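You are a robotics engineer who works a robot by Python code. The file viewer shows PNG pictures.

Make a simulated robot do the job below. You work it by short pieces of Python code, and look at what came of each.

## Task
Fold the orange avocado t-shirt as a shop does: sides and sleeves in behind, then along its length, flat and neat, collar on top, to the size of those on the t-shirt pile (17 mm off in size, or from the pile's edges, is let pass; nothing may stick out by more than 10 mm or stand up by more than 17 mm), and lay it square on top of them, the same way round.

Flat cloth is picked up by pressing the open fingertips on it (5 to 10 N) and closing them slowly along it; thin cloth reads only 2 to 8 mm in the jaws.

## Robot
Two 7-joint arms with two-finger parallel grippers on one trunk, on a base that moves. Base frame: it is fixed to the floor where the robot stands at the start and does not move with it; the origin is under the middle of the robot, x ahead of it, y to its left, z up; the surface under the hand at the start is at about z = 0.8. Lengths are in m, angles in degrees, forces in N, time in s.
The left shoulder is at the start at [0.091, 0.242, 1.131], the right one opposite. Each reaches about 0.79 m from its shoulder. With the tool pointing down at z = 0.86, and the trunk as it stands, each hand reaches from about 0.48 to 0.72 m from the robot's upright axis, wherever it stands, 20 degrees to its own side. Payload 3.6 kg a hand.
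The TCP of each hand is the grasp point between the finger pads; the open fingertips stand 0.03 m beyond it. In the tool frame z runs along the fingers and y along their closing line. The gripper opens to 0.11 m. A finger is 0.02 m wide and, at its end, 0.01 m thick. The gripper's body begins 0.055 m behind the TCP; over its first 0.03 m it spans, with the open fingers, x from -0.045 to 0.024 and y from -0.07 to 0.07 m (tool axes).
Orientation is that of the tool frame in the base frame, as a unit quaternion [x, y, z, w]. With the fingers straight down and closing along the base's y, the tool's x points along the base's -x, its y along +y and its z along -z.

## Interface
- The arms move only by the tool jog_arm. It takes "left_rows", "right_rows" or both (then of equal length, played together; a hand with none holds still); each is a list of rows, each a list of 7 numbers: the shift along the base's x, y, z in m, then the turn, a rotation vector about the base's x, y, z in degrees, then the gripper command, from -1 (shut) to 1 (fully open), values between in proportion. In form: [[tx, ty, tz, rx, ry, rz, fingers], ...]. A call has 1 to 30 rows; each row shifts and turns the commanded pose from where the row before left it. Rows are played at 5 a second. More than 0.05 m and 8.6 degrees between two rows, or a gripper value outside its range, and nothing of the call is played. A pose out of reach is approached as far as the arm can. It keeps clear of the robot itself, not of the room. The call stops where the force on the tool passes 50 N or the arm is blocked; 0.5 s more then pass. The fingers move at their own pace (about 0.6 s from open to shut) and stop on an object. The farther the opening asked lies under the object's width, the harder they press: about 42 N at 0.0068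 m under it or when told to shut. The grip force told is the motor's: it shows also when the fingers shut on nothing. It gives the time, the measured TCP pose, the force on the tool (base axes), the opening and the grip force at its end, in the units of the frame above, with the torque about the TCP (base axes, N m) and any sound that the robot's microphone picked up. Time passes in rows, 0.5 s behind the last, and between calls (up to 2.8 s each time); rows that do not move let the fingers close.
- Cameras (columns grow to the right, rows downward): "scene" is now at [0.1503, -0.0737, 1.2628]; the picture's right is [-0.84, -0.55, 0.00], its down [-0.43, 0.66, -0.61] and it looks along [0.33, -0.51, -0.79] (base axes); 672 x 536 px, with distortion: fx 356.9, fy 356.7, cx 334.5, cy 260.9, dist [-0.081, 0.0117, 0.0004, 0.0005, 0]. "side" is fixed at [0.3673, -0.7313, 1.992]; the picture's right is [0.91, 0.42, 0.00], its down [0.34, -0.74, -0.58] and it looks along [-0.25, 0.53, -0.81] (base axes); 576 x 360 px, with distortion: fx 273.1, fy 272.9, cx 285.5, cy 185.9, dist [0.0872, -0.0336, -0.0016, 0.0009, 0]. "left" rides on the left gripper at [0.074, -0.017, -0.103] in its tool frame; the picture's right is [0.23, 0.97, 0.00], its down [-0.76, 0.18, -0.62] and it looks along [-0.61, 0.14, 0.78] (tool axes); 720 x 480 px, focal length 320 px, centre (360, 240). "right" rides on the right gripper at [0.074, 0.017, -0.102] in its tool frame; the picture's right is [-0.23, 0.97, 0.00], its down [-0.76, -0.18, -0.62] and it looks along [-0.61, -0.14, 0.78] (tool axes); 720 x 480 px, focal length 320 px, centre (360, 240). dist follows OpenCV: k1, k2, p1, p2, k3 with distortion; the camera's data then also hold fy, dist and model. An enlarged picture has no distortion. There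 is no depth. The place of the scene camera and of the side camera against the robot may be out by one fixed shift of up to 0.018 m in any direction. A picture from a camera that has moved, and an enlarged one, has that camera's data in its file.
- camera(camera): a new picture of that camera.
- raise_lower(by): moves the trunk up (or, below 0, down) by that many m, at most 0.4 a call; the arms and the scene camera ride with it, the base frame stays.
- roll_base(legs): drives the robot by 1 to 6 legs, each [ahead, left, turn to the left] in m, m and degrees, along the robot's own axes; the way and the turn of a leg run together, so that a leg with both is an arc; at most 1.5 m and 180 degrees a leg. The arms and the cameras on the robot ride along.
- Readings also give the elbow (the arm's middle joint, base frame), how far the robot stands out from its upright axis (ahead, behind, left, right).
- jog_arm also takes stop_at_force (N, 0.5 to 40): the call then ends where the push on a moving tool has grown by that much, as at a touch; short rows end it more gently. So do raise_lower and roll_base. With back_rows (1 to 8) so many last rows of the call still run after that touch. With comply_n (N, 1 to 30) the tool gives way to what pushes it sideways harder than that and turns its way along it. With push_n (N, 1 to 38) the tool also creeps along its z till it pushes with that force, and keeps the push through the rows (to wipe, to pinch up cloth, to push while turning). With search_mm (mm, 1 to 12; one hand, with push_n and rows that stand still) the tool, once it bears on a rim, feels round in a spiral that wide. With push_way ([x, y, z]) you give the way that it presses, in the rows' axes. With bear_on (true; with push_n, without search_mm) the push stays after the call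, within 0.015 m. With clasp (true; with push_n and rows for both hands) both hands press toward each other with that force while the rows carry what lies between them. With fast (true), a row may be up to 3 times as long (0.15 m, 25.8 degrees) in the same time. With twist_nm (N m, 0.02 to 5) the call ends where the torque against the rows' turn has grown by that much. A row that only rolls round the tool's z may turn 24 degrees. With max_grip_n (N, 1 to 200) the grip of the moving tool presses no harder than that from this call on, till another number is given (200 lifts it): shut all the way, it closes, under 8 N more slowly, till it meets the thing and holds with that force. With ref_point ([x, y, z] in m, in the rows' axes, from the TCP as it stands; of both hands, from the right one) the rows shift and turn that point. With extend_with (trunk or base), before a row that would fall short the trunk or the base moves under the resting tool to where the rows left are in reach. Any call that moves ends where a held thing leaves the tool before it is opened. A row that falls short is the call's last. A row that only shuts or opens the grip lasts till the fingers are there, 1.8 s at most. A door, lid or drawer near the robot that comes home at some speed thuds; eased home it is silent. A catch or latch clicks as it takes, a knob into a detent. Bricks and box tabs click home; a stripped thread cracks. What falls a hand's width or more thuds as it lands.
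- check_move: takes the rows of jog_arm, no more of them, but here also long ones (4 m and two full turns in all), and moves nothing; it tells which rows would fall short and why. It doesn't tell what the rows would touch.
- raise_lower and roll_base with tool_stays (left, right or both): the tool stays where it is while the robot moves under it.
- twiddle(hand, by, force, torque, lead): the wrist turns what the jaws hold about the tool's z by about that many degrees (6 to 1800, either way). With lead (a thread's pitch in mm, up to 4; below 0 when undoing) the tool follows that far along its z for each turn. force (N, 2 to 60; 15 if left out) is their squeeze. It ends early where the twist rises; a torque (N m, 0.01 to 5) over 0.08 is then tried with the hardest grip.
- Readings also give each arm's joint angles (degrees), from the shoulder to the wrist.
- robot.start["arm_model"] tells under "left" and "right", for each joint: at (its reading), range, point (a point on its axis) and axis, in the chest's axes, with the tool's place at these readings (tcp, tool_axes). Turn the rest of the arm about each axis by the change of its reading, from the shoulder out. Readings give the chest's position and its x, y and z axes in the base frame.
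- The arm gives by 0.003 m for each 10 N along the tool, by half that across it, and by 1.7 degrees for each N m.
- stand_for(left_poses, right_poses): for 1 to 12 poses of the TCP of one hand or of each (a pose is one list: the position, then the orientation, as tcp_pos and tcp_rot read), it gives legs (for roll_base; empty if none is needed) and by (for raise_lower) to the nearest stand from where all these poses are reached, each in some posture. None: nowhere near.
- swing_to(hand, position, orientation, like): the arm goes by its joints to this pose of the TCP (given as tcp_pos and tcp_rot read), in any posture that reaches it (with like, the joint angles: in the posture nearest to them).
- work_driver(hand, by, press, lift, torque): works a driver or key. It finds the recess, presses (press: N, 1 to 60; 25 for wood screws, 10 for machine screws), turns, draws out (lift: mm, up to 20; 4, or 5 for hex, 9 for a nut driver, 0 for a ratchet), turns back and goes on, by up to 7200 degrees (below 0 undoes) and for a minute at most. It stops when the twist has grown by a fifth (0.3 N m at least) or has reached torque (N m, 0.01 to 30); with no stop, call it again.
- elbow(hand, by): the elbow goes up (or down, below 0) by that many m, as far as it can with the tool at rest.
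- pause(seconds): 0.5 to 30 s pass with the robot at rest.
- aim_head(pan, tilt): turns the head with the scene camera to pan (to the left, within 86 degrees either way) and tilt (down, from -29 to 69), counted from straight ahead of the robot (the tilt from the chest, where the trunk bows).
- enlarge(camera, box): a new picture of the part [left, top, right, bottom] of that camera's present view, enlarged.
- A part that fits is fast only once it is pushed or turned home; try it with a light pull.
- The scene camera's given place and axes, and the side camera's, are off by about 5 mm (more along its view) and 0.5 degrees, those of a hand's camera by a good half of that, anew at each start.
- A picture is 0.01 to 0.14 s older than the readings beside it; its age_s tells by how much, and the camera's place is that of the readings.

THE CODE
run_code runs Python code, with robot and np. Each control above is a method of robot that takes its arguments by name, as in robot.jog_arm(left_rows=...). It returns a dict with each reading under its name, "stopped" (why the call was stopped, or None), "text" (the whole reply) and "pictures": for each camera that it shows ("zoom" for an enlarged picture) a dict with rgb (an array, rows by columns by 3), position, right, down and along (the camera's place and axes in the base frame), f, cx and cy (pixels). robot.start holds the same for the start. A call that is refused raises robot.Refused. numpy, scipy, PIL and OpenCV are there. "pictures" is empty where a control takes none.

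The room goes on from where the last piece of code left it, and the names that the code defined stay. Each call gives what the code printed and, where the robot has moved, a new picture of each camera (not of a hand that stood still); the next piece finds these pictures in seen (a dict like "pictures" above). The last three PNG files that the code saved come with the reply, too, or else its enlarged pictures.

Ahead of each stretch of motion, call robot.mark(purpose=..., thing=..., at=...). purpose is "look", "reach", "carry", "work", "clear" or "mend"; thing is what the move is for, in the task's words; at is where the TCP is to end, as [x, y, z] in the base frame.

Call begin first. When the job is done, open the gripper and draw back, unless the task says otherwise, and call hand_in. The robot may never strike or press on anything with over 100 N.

Request:
begin()

```text
The code runs in /workdir/runs/start0.
time_s: 0.0
left_tcp_pos: [0.405, -0.0752, 1.1092]
left_tcp_rot: [0.003, 1.0, 0.003, -0.002]
left_ft_force: [0.0, 0.0, 0.0]
left_moment: [0.0, 0.0, 0.0]
left_finger_gap: 0.1101
left_grasp_force: 0.1
left_joint angles: [131.9, -0.5, -92.7, 86.4, -94.2, 109.0, -129.3]
left_elbow: [0.36, 0.21, 1.2891]
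right_tcp_pos: [0.3129, -0.3643, 1.1224]
right_tcp_rot: [-0.004, 1.0, 0.002, -0.001]
right_ft_force: [0.0, 0.0, 0.0]
right_moment: [0.0, 0.0, 0.0]
right_finger_gap: 0.1101
right_grasp_force: 0.0
right_joint angles: [31.9, 129.2, -1.3, 129.0, 163.6, -100.5, 59.2]
right_elbow: [0.0491, -0.4839, 1.3261]
trunk travel left (down, up): [-0.248, 0.515]
robot x, y, heading: [-0.0014, -0.0043, 0.2]
stands out: [0.46, 0.27, 0.3, 0.56]
chest position: [0.0717, -0.0003, 1.1352]
chest axes: [[0.9802, 0.0, -0.1981], [0.0, 1.0, 0.0002], [0.1981, -0.0002, 0.9802]]
head pan, tilt: [-56.9, 52.5]
at 0 s; pictures: scene, right, left, side
```

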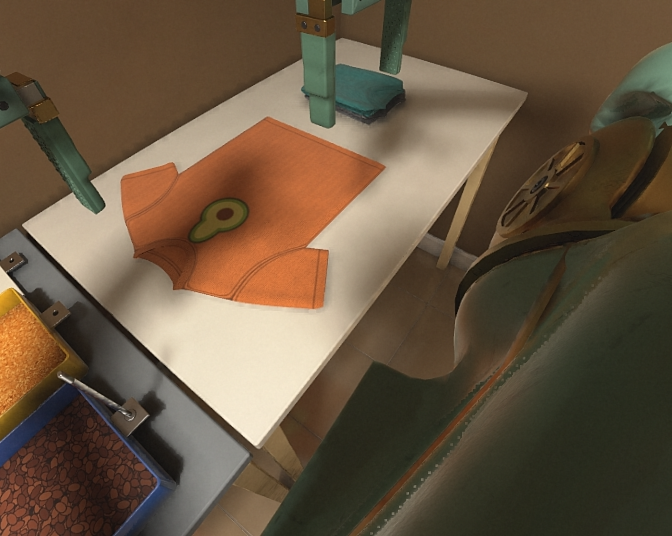

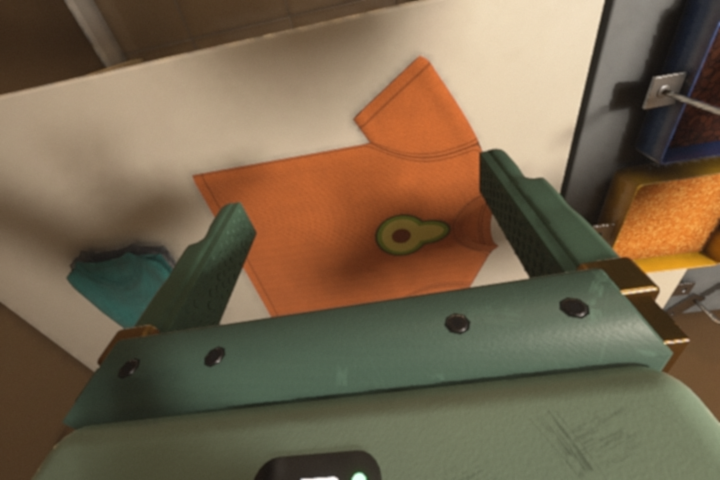

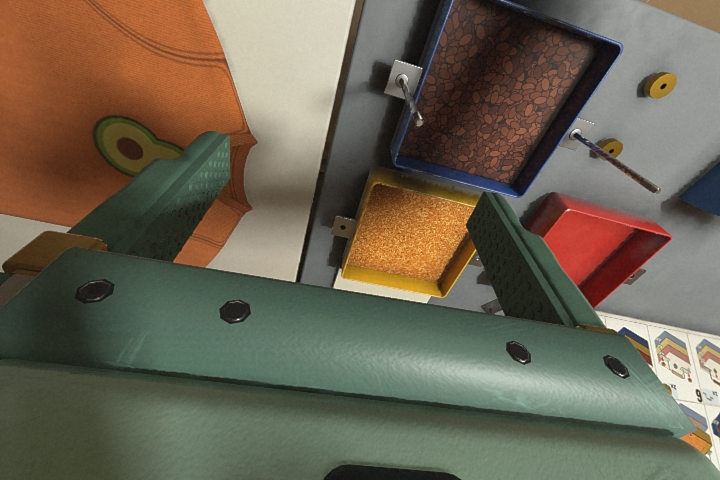

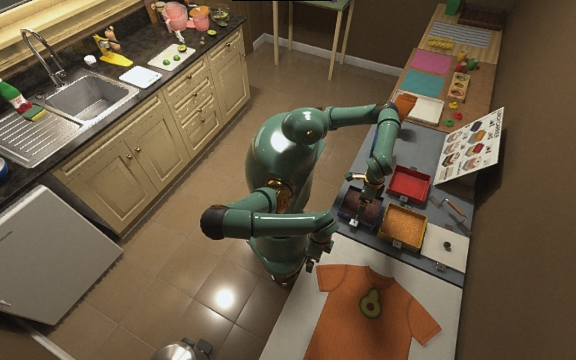

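```python
import numpy as np, cv2, json
from PIL import Image
s=robot.start
print(s.keys())
for k,v in s['pictures'].items():
    print(k,{a:(b if a!='rgb' else b.shape) for a,b in v.items()})
print(json.dumps(s['arm_model'],default=lambda o:np.array(o).tolist()))
print(s['text'])
z1=robot.enlarge(camera='scene',box=[290,40,430,150])
z2=robot.enlarge(camera='scene',box=[100,95,400,335])
z3=robot.enlarge(camera='right',box=[40,220,200,340])
for z in (z1,z2,z3):
    print({a:(b if a!='rgb' else b.shape) for a,b in z['pictures']['zoom'].items()})
```

```text
dict_keys(['stopped', 'text', 'time_s', 'left_tcp_pos', 'left_tcp_rot', 'left_ft_force', 'left_moment', 'left_finger_gap', 'left_grasp_force', 'left_joint angles', 'left_elbow', 'right_tcp_pos', 'right_tcp_rot', 'right_ft_force', 'right_moment', 'right_finger_gap', 'right_grasp_force', 'right_joint angles', 'right_elbow', 'trunk travel left (down, up)', 'robot x, y, heading', 'stands out', 'chest position', 'chest axes', 'head pan, tilt', 'pictures', 'arm_model'])
scene {'position': array([ 0.1503, -0.0737,  1.2628]), 'right': array([-8.373e-01, -5.468e-01,  3.000e-04]), 'down': array([-0.434 ,  0.6643, -0.6086]), 'along': array([ 0.3326, -0.5097, -0.7934]), 'f': 356.9, 'cx': 334.5, 'cy': 260.9, 'fy': 356.7, 'dist': array([-0.081 ,  0.0117,  0.0004,  0.0005,  0.    ]), 'model': 'radial', 'age_s': 0.126, 'rgb': (536, 672, 3)}
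right {'position': array([ 0.2398, -0.348 ,  1.2249]), 'right': array([0.2188, 0.9758, 0.0021]), 'down': array([ 0.7638, -0.1726,  0.622 ]), 'along': array([ 0.6073, -0.1345, -0.783 ]), 'f': 320.3, 'cx': 360.0, 'cy': 240.0, 'age_s': 0.106, 'rgb': (480, 720, 3)}
left {'position': array([ 0.3314, -0.0931,  1.2123]), 'right': array([-0.2219,  0.975 ,  0.006 ]), 'down': array([0.7645, 0.1702, 0.6218]), 'along': array([ 0.6053,  0.1426, -0.7832]), 'f': 320.3, 'cx': 360.0, 'cy': 240.0, 'age_s': 0.096, 'rgb': (480, 720, 3)}
side {'position': array([ 0.3673, -0.7313,  1.992 ]), 'right': array([0.9069, 0.4214, 0.    ]), 'down': array([ 0.3418, -0.7355, -0.585 ]), 'along': array([-0.2465,  0.5305, -0.8111]), 'f': 273.1, 'cx': 285.5, 'cy': 185.9, 'fy': 272.9, 'dist': array([ 0.0872, -0.0336, -0.0016,  0.0009,  0.    ]), 'model': 'radial', 'age_s': 0.119, 'rgb': (360, 576, 3)}
{"left": {"at": [131.92, -0.53, -92.65, 86.4, -94.22, 108.99, -129.33], "range": [[-66.0, 170.0], [-23.0, 147.0], [-147.0, 147.0], [2.0, 144.0], [-164.0, 164.0], [-164.0, 164.0], [-172.0, 172.0]], "point": [[0.0194, 0.1739, 0.0001], [0.0194, 0.2419, 0.0001], [0.089, 0.2411, 0.0627], [0.2522, 0.21, 0.2075], [0.2803, 0.1196, 0.2272], [0.2941, -0.0758, 0.2275], [0.3048, -0.0754, 0.1736]], "axis": [[0.0, -1.0, 0.0002], [-0.6685, 0.0002, 0.7437], [-0.7437, 0.0092, -0.6685], [0.6681, 0.0461, -0.7427], [-0.0706, 0.9975, -0.0017], [0.5617, 0.5422, 0.6248], [-0.1948, -0.006, 0.9808]], "slides": [false, false, false, false, false, false, false], "tcp": [0.3311, -0.0746, 0.0412], "tool_axes": [[-0.9808, 0.0053, -0.1948], [0.0041, 1.0, 0.0069], [0.1948, 0.006, -0.9808]]}, "right": {"at": [31.92, 129.17, -1.31, 129.03, 163.59, -100.52, 59.21], "range": [[-66.0, 170.0], [-23.0, 147.0], [-147.0, 147.0], [2.0, 144.0], [-164.0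, 164.0], [-164.0, 164.0], [-172.0, 172.0]], "point": [[0.0194, -0.1734, 0.0002], [0.0194, -0.2415, 0.0002], [-0.0119, -0.314, 0.0504], [-0.0599, -0.4837, 0.1825], [0.0291, -0.4576, 0.2098], [0.2008, -0.3642, 0.2218], [0.2116, -0.3641, 0.1679]], "axis": [[0.0, -1.0, 0.0002], [-0.8485, -0.0001, -0.5292], [-0.3343, -0.7751, 0.5361], [-0.3907, 0.6316, 0.6696], [0.8768, 0.4769, 0.0617], [0.8317, -0.4357, -0.3443], [0.1968, 0.0025, -0.9804]], "slides": [false, false, false, false, false, false, false], "tcp": [0.2382, -0.3637, 0.0356], "tool_axes": [[-0.9804, -0.0086, -0.1968], [-0.0089, 1.0, 0.0008], [0.1968, 0.0025, -0.9804]]}}
time_s: 0.0
left_tcp_pos: [0.405, -0.0752, 1.1092]
left_tcp_rot: [0.003, 1.0, 0.003, -0.002]
left_ft_force: [0.0, 0.0, 0.0]
left_moment: [0.0, 0.0, 0.0]
left_finger_gap: 0.1101
left_grasp_force: 0.1
left_joint angles: [131.9, -0.5, -92.7, 86.4, -94.2, 109.0, -129.3]
left_elbow: [0.36, 0.21, 1.2891]
right_tcp_pos: [0.3129, -0.3643, 1.1224]
right_tcp_rot: [-0.004, 1.0, 0.002, -0.001]
right_ft_force: [0.0, 0.0, 0.0]
right_moment: [0.0, 0.0, 0.0]
right_finger_gap: 0.1101
right_grasp_force: 0.0
right_joint angles: [31.9, 129.2, -1.3, 129.0, 163.6, -100.5, 59.2]
right_elbow: [0.0491, -0.4839, 1.3261]
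trunk travel left (down, up): [-0.248, 0.515]
robot x, y, heading: [-0.0014, -0.0043, 0.2]
stands out: [0.46, 0.27, 0.3, 0.56]
chest position: [0.0717, -0.0003, 1.1352]
chest axes: [[0.9802, 0.0, -0.1981], [0.0, 1.0, 0.0002], [0.1981, -0.0002, 0.9802]]
head pan, tilt: [-56.9, 52.5]
{'position': array([ 0.1503, -0.0737,  1.2628]), 'right': array([-8.373e-01, -5.468e-01,  3.000e-04]), 'down': array([-0.434 ,  0.6643, -0.6086]), 'along': array([ 0.3326, -0.5097, -0.7934]), 'f': 1629.6, 'cx': 215.1, 'cy': 1048.4, 'age_s': 0.126, 'rgb': (538, 672, 3)}
{'position': array([ 0.1503, -0.0737,  1.2628]), 'right': array([-8.373e-01, -5.468e-01,  3.000e-04]), 'down': array([-0.434 ,  0.6643, -0.6086]), 'along': array([ 0.3326, -0.5097, -0.7934]), 'f': 759.6, 'cx': 528.6, 'cy': 373.4, 'age_s': 0.126, 'rgb': (538, 672, 3)}
{'position': array([ 0.2398, -0.348 ,  1.2249]), 'right': array([0.2188, 0.9758, 0.0021]), 'down': array([ 0.7638, -0.1726,  0.622 ]), 'along': array([ 0.6073, -0.1345, -0.783 ]), 'f': 1281.1, 'cx': 1320.0, 'cy': 80.0, 'age_s': 0.106, 'rgb': (480, 720, 3)}
at 0 s; pictures: 002_zoom.png, 003_zoom.png, 004_zoom.png
```

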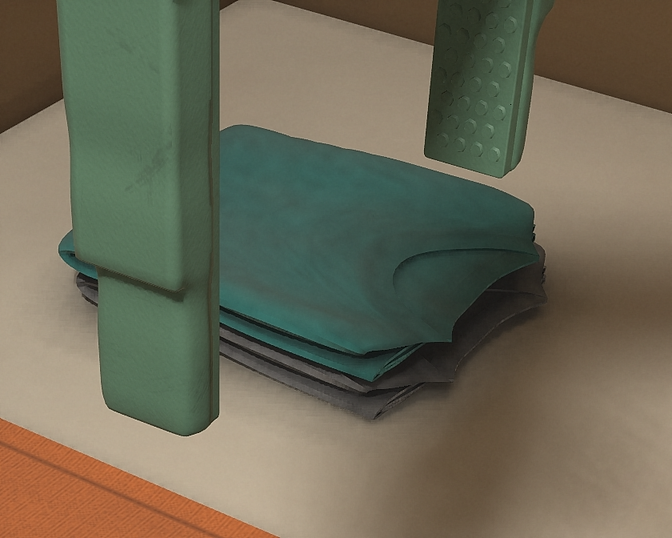

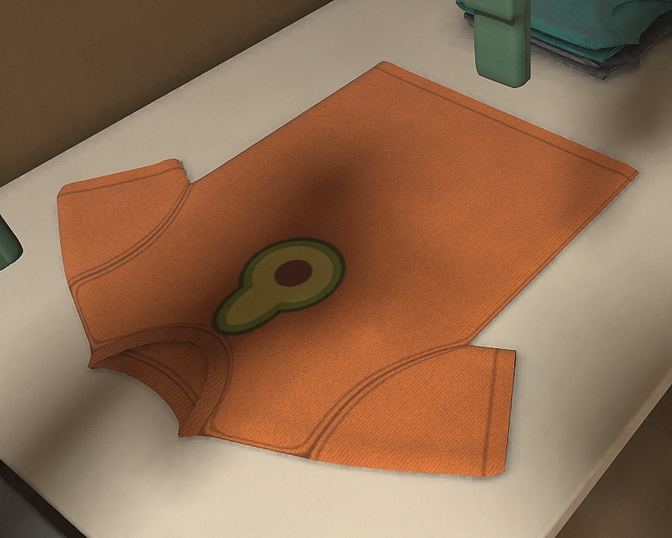

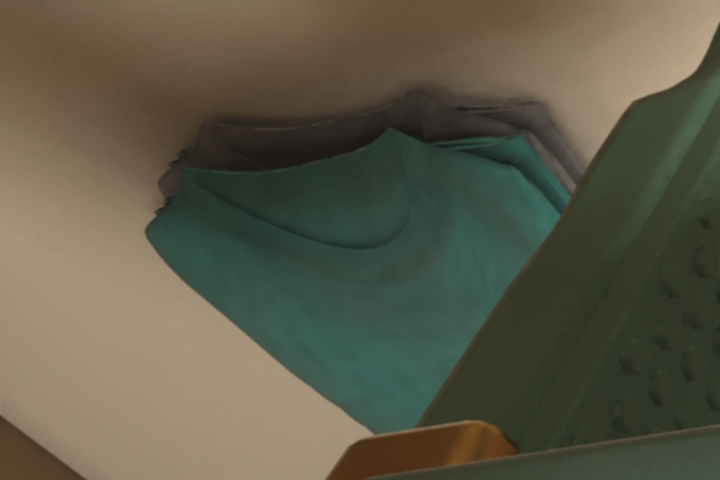

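```python
def ray(c,u,v):
    fy=c.get('fy',c['f'])
    if 'dist' in c and c['dist'] is not None:
        K=np.array([[c['f'],0,c['cx']],[0,fy,c['cy']],[0,0,1]])
        x,y=cv2.undistortPointsIter(np.array([[[u,v]]],float),K,np.array(c['dist'],float),None,None,(3,100,1e-9))[0,0]
    else:
        x,y=(u-c['cx'])/c['f'],(v-c['cy'])/fy
    d=np.array(c['along'])+x*np.array(c['right'])+y*np.array(c['down'])
    return np.array(c['position'],float),d/np.linalg.norm(d)
def onz(c,u,v,z):
    p,d=ray(c,u,v); return p+d*(z-p[2])/d[2]
def proj(c,P):
    P=np.asarray(P,float); q=P-np.array(c['position'])
    zz=q@np.array(c['along']); x=(q@np.array(c['right']))/zz; y=(q@np.array(c['down']))/zz
    bad=zz<=0.01
    if 'dist' in c and c['dist'] is not None:
        k1,k2,p1,p2,k3=c['dist']; r2=x*x+y*y; f=1+k1*r2+k2*r2*r2+k3*r2**3
        bad=bad|(r2>2.2)
        x,y=x*f+2*p1*x*y+p2*(r2+2*x*x), y*f+p1*(r2+2*y*y)+2*p2*x*y
    u=c['f']*x+c['cx']; v=c.get('fy',c['f'])*y+c['cy']
    u=np.where(bad,-1e4,u); v=np.where(bad,-1e4,v)
    return np.stack([u,v],-1)
def tri(obs):
    A=np.zeros((3,3));b=np.zeros(3);rs=[]
    for c,u,v in obs:
        p,d=ray(c,u,v);M=np.eye(3)-np.outer(d,d);A+=M;b+=M@p;rs.append((p,M))
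    X=np.linalg.solve(A,b)
    return X,[round(float(np.linalg.norm(M@(X-p))),4) for p,M in rs]
def ortho(c,z,xr,yr,res=0.001,grid=0.05,fn=None):
    # up = +x, left = +y
    xs=np.arange(xr[1],xr[0],-res); ys=np.arange(yr[1],yr[0],-res)
    X,Y=np.meshgrid(xs,ys,indexing='ij')
    uv=proj(c,np.stack([X,Y,np.full_like(X,z)],-1)).astype(np.float32)
    im=cv2.remap(np.ascontiguousarray(c['rgb']),uv[...,0],uv[...,1],cv2.INTER_CUBIC)
    if grid:
        ov=im.copy()
        for g in np.arange(np.ceil(xr[0]/grid)*grid,xr[1],grid):
            r=int(round((xr[1]-g)/res)); cv2.line(ov,(0,r),(im.shape[1],r),(255,255,255),1)
        for g in np.arange(np.ceil(yr[0]/grid)*grid,yr[1],grid):
            r=int(round((yr[1]-g)/res)); cv2.line(ov,(r,0),(r,im.shape[0]),(255,255,255),1)
        im=cv2.addWeighted(ov,0.3,im,0.7,0)
        for g in np.arange(np.ceil(xr[0]/grid)*grid,xr[1],grid):
            r=int(round((xr[1]-g)/res)); cv2.putText(im,'%.2f'%g,(2,r-2),0,0.38,(0,255,255),1)
        for g in np.arange(np.ceil(yr[0]/grid)*grid,yr[1],grid):
            r=int(round((yr[1]-g)/res)); cv2.putText(im,'%.2f'%g,(r+1,12),0,0.35,(255,255,0),1)
    if fn: Image.fromarray(im).save(fn)
    return im
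P0=robot.start['pictures']
sc,rc,lc,sd=P0['scene'],P0['right'],P0['left'],P0['side']
print('hem near',tri([(sc,385,167),(rc,194,175)]))
print('armpit near',tri([(sc,307,247),(rc,369,143),(sd,329,290)]))
print('sleeve near low',tri([(sc,328,250),(rc,354,120),(sd,320,290)]))
print('sleeve near up',tri([(sc,324,308),(rc,424,56),(sd,317,265)]))
print('avocado pit',tri([(sc,226,213),(rc,401,236),(lc,130,148),(sd,371,307)]))
print('collar far',tri([(sc,133,257),(rc,497,246),(lc,251,208),(sd,392,277)]))
print('collar near',tri([(sc,174,290),(lc,257,142),(sd,367,266)]))
for n,(u,v) in dict(t1=(258,446),t2=(22,224),t3=(342,38),t4=(528,93)).items(): print(n,onz(sc,u,v,0.8))
ortho(sc,0.8,(0.1,0.95),(-1.35,-0.05),0.00125,fn='a.png')
ortho(rc,0.8,(0.1,0.95),(-1.35,-0.05),0.00125,fn='b.png')
ortho(sd,0.8,(-0.5,1.0),(-1.35,0.5),0.002,grid=0.1,fn='c.png')
```

```text
hem near (array([ 0.39285388, -0.62862127,  0.8035647 ]), [0.0037, 0.0037])
armpit near (array([ 0.3977341 , -0.36743811,  0.81008845]), [0.004, 0.0062, 0.0029])
sleeve near low (array([ 0.36483545, -0.38159931,  0.80822703]), [0.003, 0.0053, 0.0028])
sleeve near up (array([ 0.31354423, -0.2876388 ,  0.80232117]), [0.005, 0.005, 0.0019])
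avocado pit (array([ 0.5675006 , -0.35190372,  0.80426824]), [0.0008, 0.0041, 0.0052, 0.0009])
collar far (array([ 0.62361677, -0.1939378 ,  0.8058954 ]), [0.0057, 0.0047, 0.0025, 0.0064])
collar near (array([ 0.51799251, -0.18872833,  0.79889676]), [0.0058, 0.0015, 0.0072])
t1 [ 0.26869756 -0.08850347  0.8       ]
t2 [ 0.89218466 -0.11941585  0.8       ]
t3 [ 0.83813159 -1.17267719  0.8       ]
t4 [ 0.21813805 -1.14624435  0.8       ]
at 0 s; pictures: a.png, b.png, c.png
```

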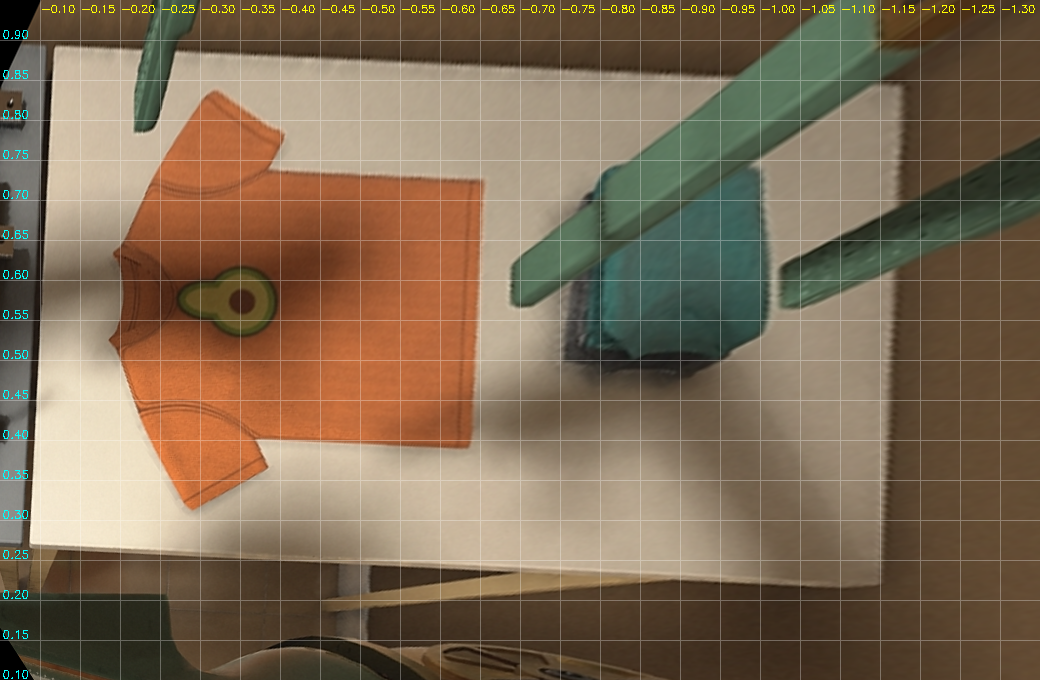

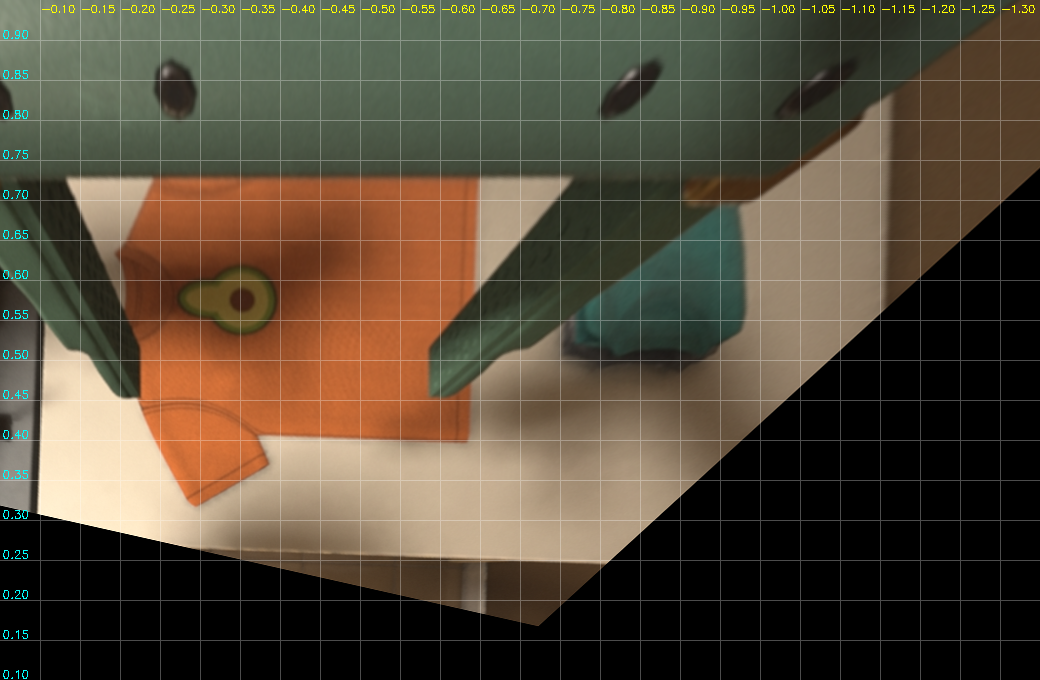

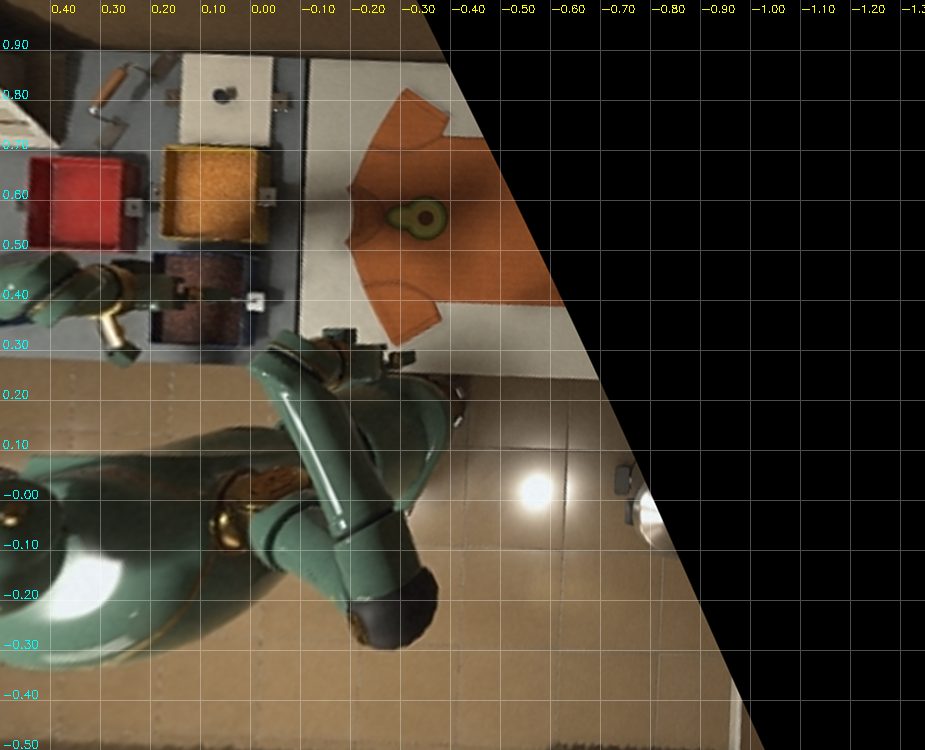

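```python
z1=robot.enlarge(camera='side',box=[130,260,330,360])
z2=robot.enlarge(camera='scene',box=[115,225,215,305])
z3=robot.enlarge(camera='scene',box=[270,230,370,320])
for (u,v) in [(203,345),(205,355),(175,346),(155,357),(196,358)]:
    print((u,v),onz(sd,u,v,0.02),onz(sd,u,v,0.3),onz(sd,u,v,0.5))
print('base',[onz(sd,u,v,0.1).round(3) for u,v in [(280,283),(300,270),(250,245),(262,268)]])
```

```text
(203, 345) [-0.18340252 -0.75065556  0.02      ] [-0.10520946 -0.74790731  0.3       ] [-0.04935728 -0.74594427  0.5       ]
(205, 355) [-0.14206961 -0.78790213  0.02      ] [-0.06974532 -0.77986531  0.3       ] [-0.01808512 -0.77412473  0.5       ]
(175, 346) [-0.3357875  -0.82407096  0.02      ] [-0.23595763 -0.81089861  0.3       ] [-0.16465058 -0.80148979  0.5       ]
(155, 357) [-0.40763159 -0.91664202  0.02      ] [-0.29760073 -0.89032571  0.3       ] [-0.21900727 -0.87152835  0.5       ]
(196, 358) [-0.18218352 -0.82211469  0.02      ] [-0.10416355 -0.80922011  0.3       ] [-0.048435   -0.80000969  0.5       ]
base [array([ 0.099, -0.243,  0.1  ]), array([ 0.187, -0.105,  0.1  ]), array([-0.218, -0.091,  0.1  ]), array([-0.059, -0.204,  0.1  ])]
at 0 s; pictures: 005_zoom.png, 006_zoom.png, 007_zoom.png
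```

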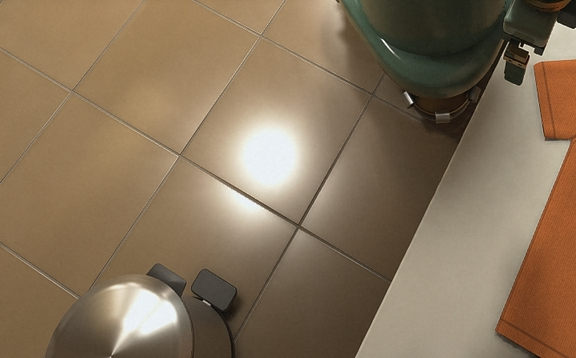

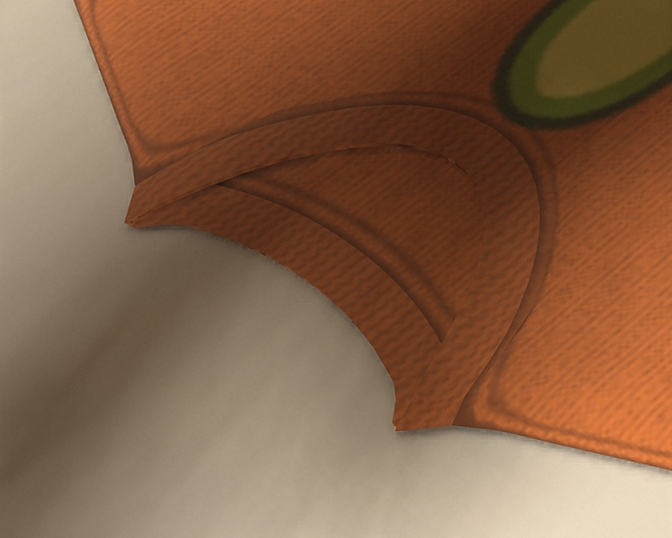

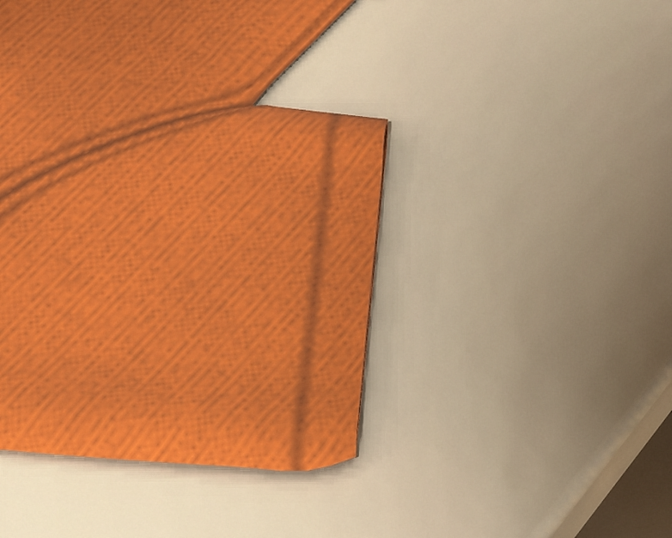

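```python
import shutil, os
print(os.cpu_count())
from scipy.spatial.transform import Rotation as Rot
R0=Rot.from_quat([0,1,0,0])
def ori(yaw,tilt=0,axis=(0,1,0)):
    # yaw about z from the default, then tilt about a base axis
    return Rot.from_rotvec(np.radians(tilt)*np.array(axis,float))*Rot.from_euler('z',yaw,degrees=True)*R0
def pose(p,R): return [float(a) for a in p]+[float(a) for a in R.as_quat()]
for tl in (0,25,35):
    L=[pose((0.67,-0.23,0.83),ori(-90)),pose((0.49,-0.22,0.83),ori(-90)),pose((0.67,-0.22,1.02),ori(-90)),pose((0.48,-0.22,1.02),ori(-90)),pose((0.68,-0.23,0.83),ori(-90,tl)),pose((0.47,-0.22,0.83),ori(-90,-tl))]
    Rr=[pose((0.655,-0.635,0.83),ori(90)),pose((0.475,-0.63,0.83),ori(90)),pose((0.655,-0.63,1.02),ori(90)),pose((0.47,-0.63,1.02),ori(90)),pose((0.67,-0.63,0.83),ori(90,tl)),pose((0.46,-0.63,0.83),ori(90,-tl))]
    r=robot.stand_for(left_poses=L,right_poses=Rr); print(tl,r)
print(ori(-90,30).as_matrix())
```

```text
2
0 {'stopped': None, 'text': 'legs: [[0.15, -0.375, 0.0]]\nby: 0.0', 'legs': [[0.15, -0.375, 0.0]], 'by': 0.0, 'pictures': {}}
25 {'stopped': None, 'text': 'legs: None\nby: None', 'legs': None, 'by': None, 'pictures': {}}
35 {'stopped': None, 'text': 'legs: None\nby: None', 'legs': None, 'by': None, 'pictures': {}}
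[[-1.04083409e-16  8.66025404e-01 -5.00000000e-01]
 [ 1.00000000e+00  1.17961196e-16  0.00000000e+00]
 [ 1.11022302e-16 -5.00000000e-01 -8.66025404e-01]]
at 0 s; pictures: scene, side
```

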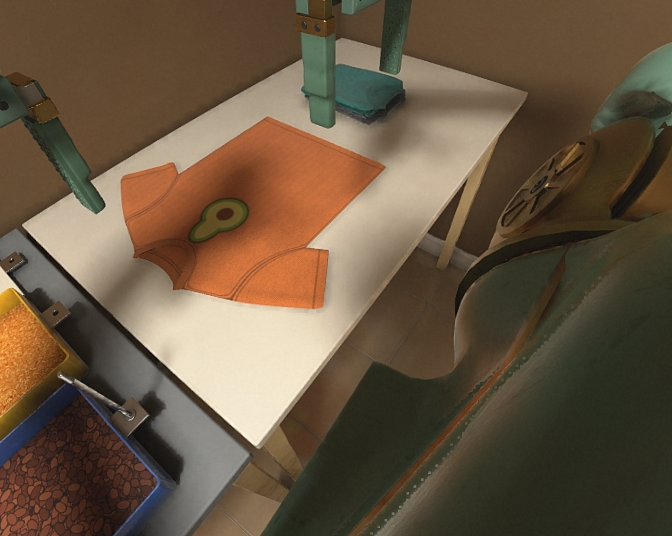

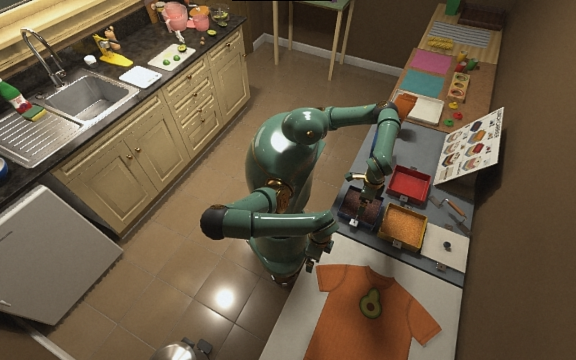

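```python
from scipy.optimize import least_squares
AM=robot.start['arm_model']
def fk(hand,q,full=False):
    m=AM[hand]; R=np.eye(3); t=np.zeros(3); pts=[]
    for i in range(7):
        a=np.array(m['axis'][i],float); a/=np.linalg.norm(a); p=np.array(m['point'][i])
        pts.append(R@p+t)
        Ri=Rot.from_rotvec(a*np.radians(q[i]-m['at'][i])).as_matrix()
        t=R@(p-Ri@p)+t; R=R@Ri
    P=R@np.array(m['tcp'])+t; T=R@np.array(m['tool_axes']).T
    return (P,T,pts) if full else (P,T)
CH0=(np.array(s['chest position']),np.array(s['chest axes']).T)
def chest_at(x,y,h,dz=0):
    Rz=Rot.from_euler('z',h,degrees=True).as_matrix()
    return (Rz@(CH0[0]+[0,0,dz])+[x,y,0],Rz@CH0[1])
def ik(hand,p,R,ch,q0,w=0.0005):
    m=AM[hand]; lo,hi=np.array(m['range']).T
    pc=ch[1].T@(np.array(p)-ch[0]); Rc=ch[1].T@R.as_matrix()
    q0=np.clip(q0,lo+1e-3,hi-1e-3)
    def f(q):
        P,T=fk(hand,q)
        return np.r_[(P-pc)*100,Rot.from_matrix(T@Rc.T).as_rotvec()*30,w*(q-q0)]
    r=least_squares(f,q0,bounds=(lo,hi),max_nfev=80)
    e=f(r.x); return r.x,np.linalg.norm(e[:3])*10,np.degrees(np.linalg.norm(e[3:6])/30)
for h in('left','right'):
    P,T,pts=fk(h,AM[h]['at'],True)
    print(CH0[0]+CH0[1]@P, [round(float(np.linalg.norm(pts[b]-pts[a])),3) for a,b in((1,3),(3,5),(1,5))],np.linalg.norm(P-pts[5]))
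    q=np.array(AM[h]['at']); 
    for e in (2,10,20,40,60,90,120,144):
        q[3]=e; P,T,pts=fk(h,q,True); print(e,round(float(np.linalg.norm(pts[5]-pts[1])),3),end='; ')
    print()
    q=np.array(AM[h]['at']); 
    for e in (0,30,60,90,120,164):
        q[5]=e; P,T,pts=fk(h,q,True); d=pts[5]-pts[4]; print(e,round(float(np.degrees(np.arccos(T[:,2]@d/np.linalg.norm(d))))),end='; ')
    print()
def chk(l=None,r=None):
    kw={}
    if l is not None: kw['left_rows']=l
    if r is not None: kw['right_rows']=r
    return robot.check_move(**kw)['text']
def delta(p0,Ra,p1,Rb,g):
    return [float(a) for a in np.r_[np.array(p1)-np.array(p0),np.degrees((Rb*Ra.inv()).as_rotvec()),g]]
pl,Rl=np.array(s['left_tcp_pos']),Rot.from_quat(s['left_tcp_rot'])
pr,Rr_=np.array(s['right_tcp_pos']),Rot.from_quat(s['right_tcp_rot'])
for yl,yr in((-90,90),(90,-90),(90,90),(-90,-90)):
  for bx in (0.0,0.06):
    off=np.array([-bx,0.42,0])
    t=chk([delta(pl,Rl,off+(0.67,-0.23,0.83),ori(yl),0)],[delta(pr,Rr_,off+(0.655,-0.635,0.83),ori(yr),0)])
    print(yl,yr,bx,t)
```

```text
[ 0.40440594 -0.07490824  1.10997841] [0.313, 0.29, 0.478] 0.18994243864918658
2 0.601; 10 0.603; 20 0.601; 40 0.584; 60 0.549; 90 0.466; 120 0.351; 144 0.242; 
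0 0; 30 26; 60 51; 90 76; 120 97; 164 118; 
[ 0.312236   -0.36400712  1.12283496] [0.313, 0.289, 0.312] 0.1899195882472369
2 0.601; 10 0.603; 20 0.601; 40 0.584; 60 0.549; 90 0.466; 120 0.351; 144 0.242; 
0 1; 30 26; 60 51; 90 76; 120 97; 164 118; 
-90 90 0.0 left hand would fall short: row 1 (row 1: joint 7 at its end (1 is at the shoulder); short by 0.289 m and 56.0 degrees; another posture of the arm reaches the last pose; with extend_with the robot looks for a place from which the rows are in reach)
right hand would fall short: row 1 (row 1: joint 1, 2 at its end (1 is at the shoulder); short by 0.088 m and 16.0 degrees; another posture of the arm reaches the last pose; with extend_with the robot looks for a place from which the rows are in reach)
-90 90 0.06 left hand would fall short: row 1 (row 1: joint 7 at its end (1 is at the shoulder); short by 0.251 m and 52.0 degrees; another posture of the arm reaches the last pose; with extend_with the robot looks for a place from which the rows are in reach)
right hand would fall short: row 1 (row 1: joint 1, 2 at its end (1 is at the shoulder); short by 0.042 m and 8.0 degrees; another posture of the arm reaches the last pose; with extend_with the robot looks for a place from which the rows are in reach)
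90 -90 0.0 right hand would fall short: row 1 (row 1: joint 1, 2 at its end (1 is at the shoulder); short by 0.089 m and 16.0 degrees; another posture of the arm reaches the last pose; with extend_with the robot looks for a place from which the rows are in reach)
90 -90 0.06 right hand would fall short: row 1 (row 1: joint 1, 2 at its end (1 is at the shoulder); short by 0.043 m and 9.0 degrees; another posture of the arm reaches the last pose; with extend_with the robot looks for a place from which the rows are in reach)
90 90 0.0 right hand would fall short: row 1 (row 1: joint 1, 2 at its end (1 is at the shoulder); short by 0.088 m and 16.0 degrees; another posture of the arm reaches the last pose; with extend_with the robot looks for a place from which the rows are in reach)
90 90 0.06 right hand would fall short: row 1 (row 1: joint 1, 2 at its end (1 is at the shoulder); short by 0.042 m and 8.0 degrees; another posture of the arm reaches the last pose; with extend_with the robot looks for a place from which the rows are in reach)
-90 -90 0.0 left hand would fall short: row 1 (row 1: joint 7 at its end (1 is at the shoulder); short by 0.289 m and 56.0 degrees; another posture of the arm reaches the last pose; with extend_with the robot looks for a place from which the rows are in reach)
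right hand would fall short: row 1 (row 1: joint 1, 2 at its end (1 is at the shoulder); short by 0.089 m and 16.0 degrees; another posture of the arm reaches the last pose; with extend_with the robot looks for a place from which the rows are in reach)
-90 -90 0.06 left hand would fall short: row 1 (row 1: joint 7 at its end (1 is at the shoulder); short by 0.251 m and 52.0 degrees; another posture of the arm reaches the last pose; with extend_with the robot looks for a place from which the rows are in reach)
right hand would fall short: row 1 (row 1: joint 1, 2 at its end (1 is at the shoulder); short by 0.043 m and 9.0 degrees; another posture of the arm reaches the last pose; with extend_with the robot looks for a place from which the rows are in reach)
at 0 s; pictures: scene, side
```

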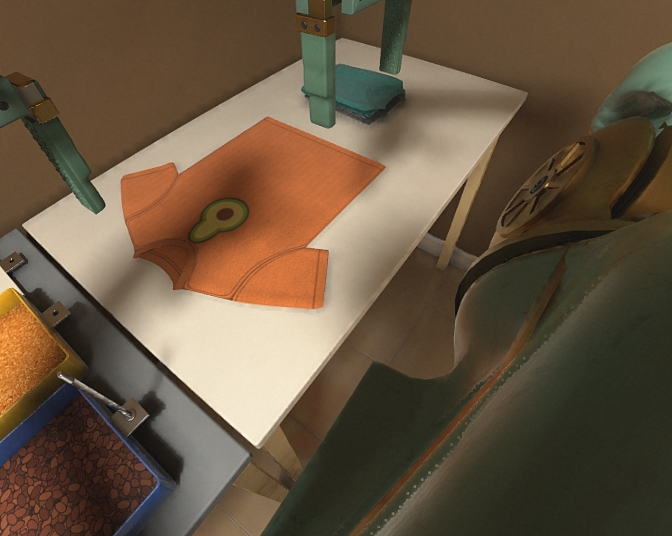

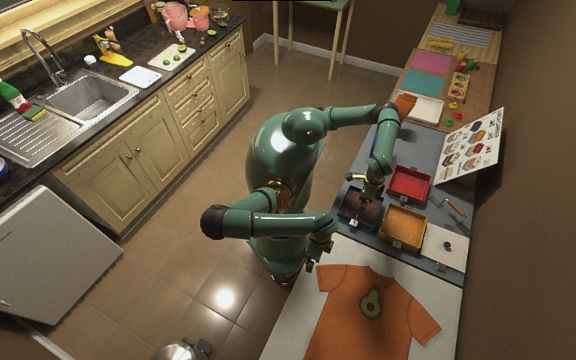

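```python
rng=np.random.default_rng(0)
def sols(hand,p,R,ch,n=40):
    lo,hi=np.array(AM[hand]['range']).T; out=[]
    for i in range(n):
        q,ep,er=ik(hand,p,R,ch,rng.uniform(lo,hi))
        if ep<1 and er<0.5:
            el=ch[0]+ch[1]@fk(hand,q,True)[2][3]
            out.append((q,el,np.minimum(q-lo,hi-q).min()))
    return out
ch=chest_at(0.06,-0.42,0)
np.set_printoptions(suppress=True,precision=3,linewidth=160)
for hand,y in (('left',-0.23),('right',-0.63)):
    for yaw in (-90,90):
        for x in (0.66,0.48):
            so=sols(hand,(x,y,0.83),ori(yaw),ch,30)
            so=[a for a in so if a[1][2]>0.98]
            so.sort(key=lambda a:-a[2])
            print(hand,yaw,x)
            for q,el,mg in so[:7]: print('   ',q.round(0),el,round(mg))
```

```text
left -90 0.66
    [  72.   23.  -58.   70. -163.  120.   86.] [ 0.415 -0.077  0.998] 1
    [  71.   23.  -57.   70. -164.  121.   85.] [ 0.415 -0.077  0.997] 0
    [  71.   23.  -57.   70. -164.  121.   85.] [ 0.415 -0.077  0.997] 0
    [ 117.   14. -147.   70.  -65.   58.  108.] [ 0.453 -0.12   1.19 ] 0
left -90 0.48
    [ 101.   46. -112.  120. -126.   84.  142.] [0.388 0.026 1.119] 24
    [ 103.   45. -114.  120. -125.   83.  143.] [0.39  0.024 1.125] 24
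    [  84.   48.  -91.  120. -138.  100.  132.] [0.37  0.034 1.062] 24
    [ 121.   35. -138.  120.  103.  -60.    5.] [ 0.41  -0.016  1.202] 9
    [-57. 147.  40. 120. 103. -57.   4.] [ 0.411 -0.024  1.212] 0
    [-57. 147.  40. 120. 103. -57.   4.] [ 0.411 -0.024  1.212] 0
    [ -57.  147.   40.  120. -107.   57.  154.] [ 0.412 -0.024  1.211] 0
left 90 0.66
    [  96.   27. -102.   70. -116.   89.  -73.] [ 0.439 -0.06   1.096] 45
    [  94.   28.  -99.   70. -119.   91.  -74.] [ 0.437 -0.059  1.089] 45
    [ 106.   23. -122.   70.  -95.   75.  -69.] [ 0.447 -0.077  1.142] 25
    [ 108.   23. -125.   71.  128.  -73.  152.] [ 0.448 -0.079  1.147] 20
    [ 109.   22. -128.   70.  -88.   71.  -69.] [ 0.449 -0.085  1.155] 19
    [ 103.   25. -115.   71.  123.  -80.  156.] [ 0.444 -0.069  1.126] 16
    [ 111.   21. -131.   70.  -85.   69.  -69.] [ 0.45  -0.089  1.16 ] 16
left 90 0.48
    [  97.   47. -107.  120. -129.   88.  -40.] [0.384 0.03  1.104] 24
    [ 111.   42. -125.  120. -118.   73.  -32.] [0.399 0.011 1.158] 22
    [  67.   46.  -71.  120.  106. -117. -162.] [0.35  0.028 1.006] 10
    [  86.   48.  -95.  120.  103.  -98. -167.] [0.373 0.034 1.07 ] 5
    [ -57.  147.   40.  120. -107.   57.  -26.] [ 0.411 -0.024  1.211] 0
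    [ -57.  147.   40.  120. -107.   57.  -26.] [ 0.412 -0.024  1.211] 0
right -90 0.66
    [  90.   30.  -93.   71. -125.   95.  -77.] [ 0.429 -0.795  1.076] 39
    [ 102.   28. -114.   71. -105.   81.  -72.] [ 0.439 -0.786  1.123] 33
    [ 104.   27. -117.   71. -101.   78.  -71.] [ 0.44  -0.782  1.13 ] 30
    [ 104.   27. -117.   71.  123.  -78.  153.] [ 0.44  -0.782  1.131] 19
    [ 101.   29. -112.   71.  121.  -82.  155.] [ 0.438 -0.787  1.119] 17
    [  71.   26.  -56.   71. -164.  121.  -97.] [ 0.41  -0.774  0.997] 0
    [ 117.   16. -147.   71.  -66.   59.  -74.] [ 0.45  -0.734  1.19 ] 0
right -90 0.48
    [  84.   52.  -92.  120. -138.   99.  -50.] [ 0.357 -0.888  1.066] 24
    [  84.   52.  -92.  120. -138.   99.  -50.] [ 0.357 -0.888  1.066] 24
    [ 115.   43. -130.  120. -116.   69.  -34.] [ 0.39  -0.86   1.171] 17
    [  78.   51.  -84.  120.  104. -105. -168.] [ 0.351 -0.888  1.047] 4
    [ -55.  145.   37.  120. -106.   55.  -28.] [ 0.402 -0.828  1.216] 2
    [ -53.  147.   34.  120. -104.   51.  -27.] [ 0.405 -0.818  1.227] 0
    [ -53.  147.   34.  120. -104.   51.  -27.] [ 0.405 -0.818  1.227] 0
right 90 0.66
    [ 87.  30. -87.  71. 110. -99. -19.] [ 0.426 -0.795  1.064] 53
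    [  83.   30.  -80.   71.  108. -104.  -17.] [ 0.423 -0.793  1.049] 53
    [  95.   30. -101.   71. -117.   89.  105.] [ 0.433 -0.793  1.095] 46
    [  93.   30.  -97.   71. -121.   92.  104.] [ 0.431 -0.794  1.087] 43
    [ 101.   28. -112.   71.  121.  -82.  -25.] [ 0.438 -0.786  1.12 ] 35
    [ 106.   27. -120.   71.  -98.   76.  109.] [ 0.441 -0.779  1.138] 27
    [  83.   30.  -79.   71. -138.  104.   97.] [ 0.422 -0.793  1.046] 26
right 90 0.48
    [  80.   52.  -87.  120. -140.  102.  128.] [ 0.354 -0.888  1.055] 24
    [  83.   52.  -90.  120. -138.  100.  129.] [ 0.356 -0.888  1.062] 24
    [  88.   51.  -97.  120. -135.   96.  132.] [ 0.362 -0.888  1.079] 24
    [  96.   50. -105.  120. -130.   89.  136.] [ 0.369 -0.885  1.101] 24
    [ 103.   49. -114.  120.  102.  -83.    7.] [ 0.376 -0.879  1.125] 24
    [  63.   49.  -66.  120. -155.  119.  115.] [ 0.334 -0.879  1.   ] 9
    [  62.   49.  -65.  120. -155.  119.  114.] [ 0.333 -0.879  0.998] 9
at 0 s; pictures: none, as the robot has not moved
```

```python
print('far leg foot',onz(sc,443,268,0.0))
def show(r,keys=None):
    for k in ('stopped','time_s','left_tcp_pos','left_tcp_rot','left_ft_force','left_finger_gap','left_grasp_force','left_joint angles','left_elbow','right_tcp_pos','right_tcp_rot','right_ft_force','right_finger_gap','right_grasp_force','right_joint angles','right_elbow','robot x, y, heading','chest position','stands out'):
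        if k in r: print(k,r[k])
robot.mark(purpose='reach',thing='orange avocado t-shirt',at=[0.467,-0.49,1.11])
r=robot.roll_base(legs=[[0.06,-0.42,0]])
print(r['text'])
r=robot.aim_head(pan=-15,tilt=48)
last=r
show(r)
```

```text
far leg foot [ 0.256 -1.114  0.   ]
time_s: 2.8
left_tcp_pos: [0.4648, -0.4977, 1.1094]
left_tcp_rot: [0.004, 1.0, 0.004, -0.002]
left_ft_force: [-0.4, -0.3, 0.2]
left_moment: [0.01, -0.06, 0.01]
left_finger_gap: 0.1101
left_grasp_force: 0.0
left_joint angles: [132.0, -0.6, -92.7, 86.3, -94.2, 109.1, -129.4]
left_elbow: [0.421, -0.212, 1.289]
right_tcp_pos: [0.3716, -0.7865, 1.1219]
right_tcp_rot: [-0.003, 1.0, 0.002, -0.001]
right_ft_force: [0.1, -0.4, 0.0]
right_moment: [0.03, 0.03, 0.0]
right_finger_gap: 0.1101
right_grasp_force: 0.0
right_joint angles: [31.9, 129.2, -1.3, 129.0, 163.7, -100.6, 59.2]
right_elbow: [0.1081, -0.904, 1.326]
trunk travel left (down, up): [-0.248, 0.515]
robot x, y, heading: [0.0581, -0.4188, -0.3]
stands out: [0.46, 0.28, 0.29, 0.56]
chest position: [0.1316, -0.4218, 1.1353]
chest axes: [[0.9802, -0.0026, -0.1981], [0.003, 1.0, 0.0016], [0.1981, -0.0021, 0.9802]]
head pan, tilt: [-56.9, 52.5]
stopped None
time_s 4.3
left_tcp_pos [0.4647, -0.4957, 1.1096]
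left_tcp_rot [0.004, 1.0, 0.004, -0.002]
left_ft_force [0.2, -0.1, 0.0]
left_finger_gap 0.1101
left_grasp_force 0.0
left_joint angles [131.9, -0.6, -92.7, 86.3, -94.2, 109.0, -129.4]
left_elbow [0.421, -0.211, 1.2889]
right_tcp_pos [0.3715, -0.7842, 1.1223]
right_tcp_rot [-0.003, 1.0, 0.002, -0.001]
right_ft_force [-0.1, -0.3, 0.0]
right_finger_gap 0.1101
right_grasp_force 0.0
right_joint angles [31.9, 129.2, -1.3, 129.0, 163.7, -100.5, 59.2]
right_elbow [0.1078, -0.9031, 1.3261]
robot x, y, heading [0.058, -0.4184, -0.3]
chest position [0.1317, -0.42, 1.1352]
stands out [0.46, 0.28, 0.3, 0.56]
at 4 s; pictures: scene, right, left, side
```

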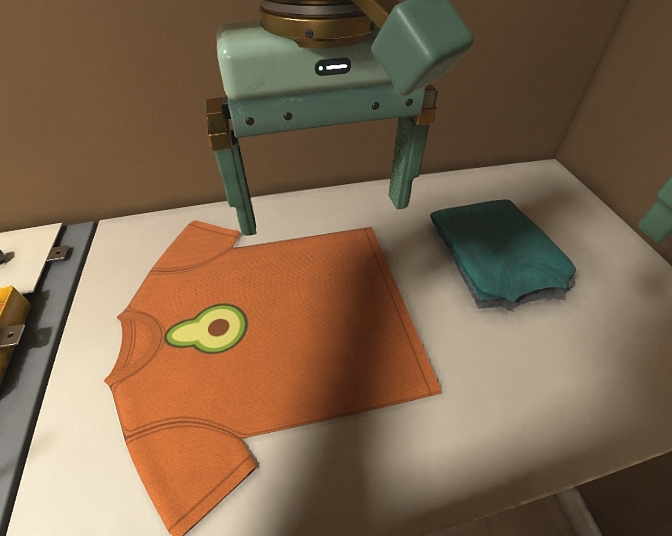

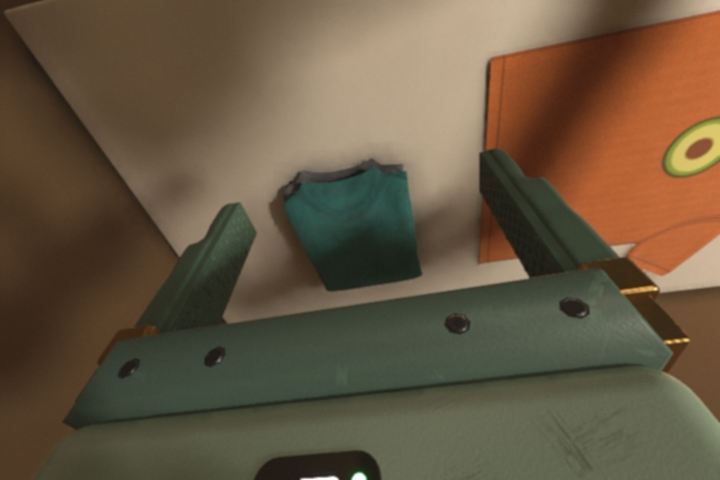

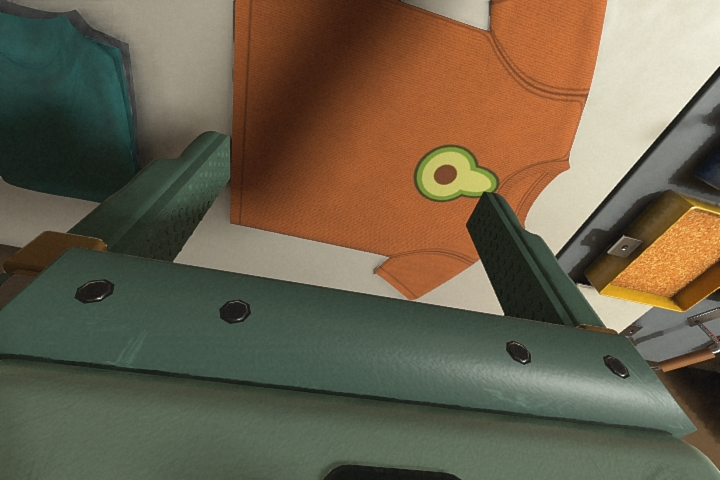

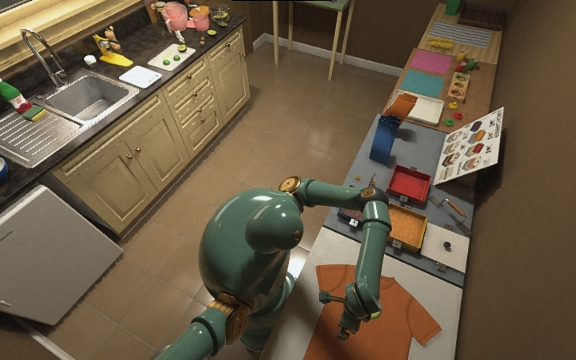

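```python
P1=dict(seen)
def zoom(cam,box,fn=None,gain=1.0):
    c=robot.enlarge(camera=cam,box=box)['pictures']['zoom']
    if fn:
        im=c['rgb'].astype(float)/255
        Image.fromarray((np.clip(im,0,1)**(1/gain)*255).astype(np.uint8)).save(fn)
    return c
zs=zoom('scene',[420,185,590,320],'a.png',1.6)
zr=zoom('right',[245,150,465,297],'b.png',1.6)
zl=zoom('left',[0,0,300,210],'c.png',1.6)
```

```text
at 4 s; pictures: a.png, b.png, c.png
```

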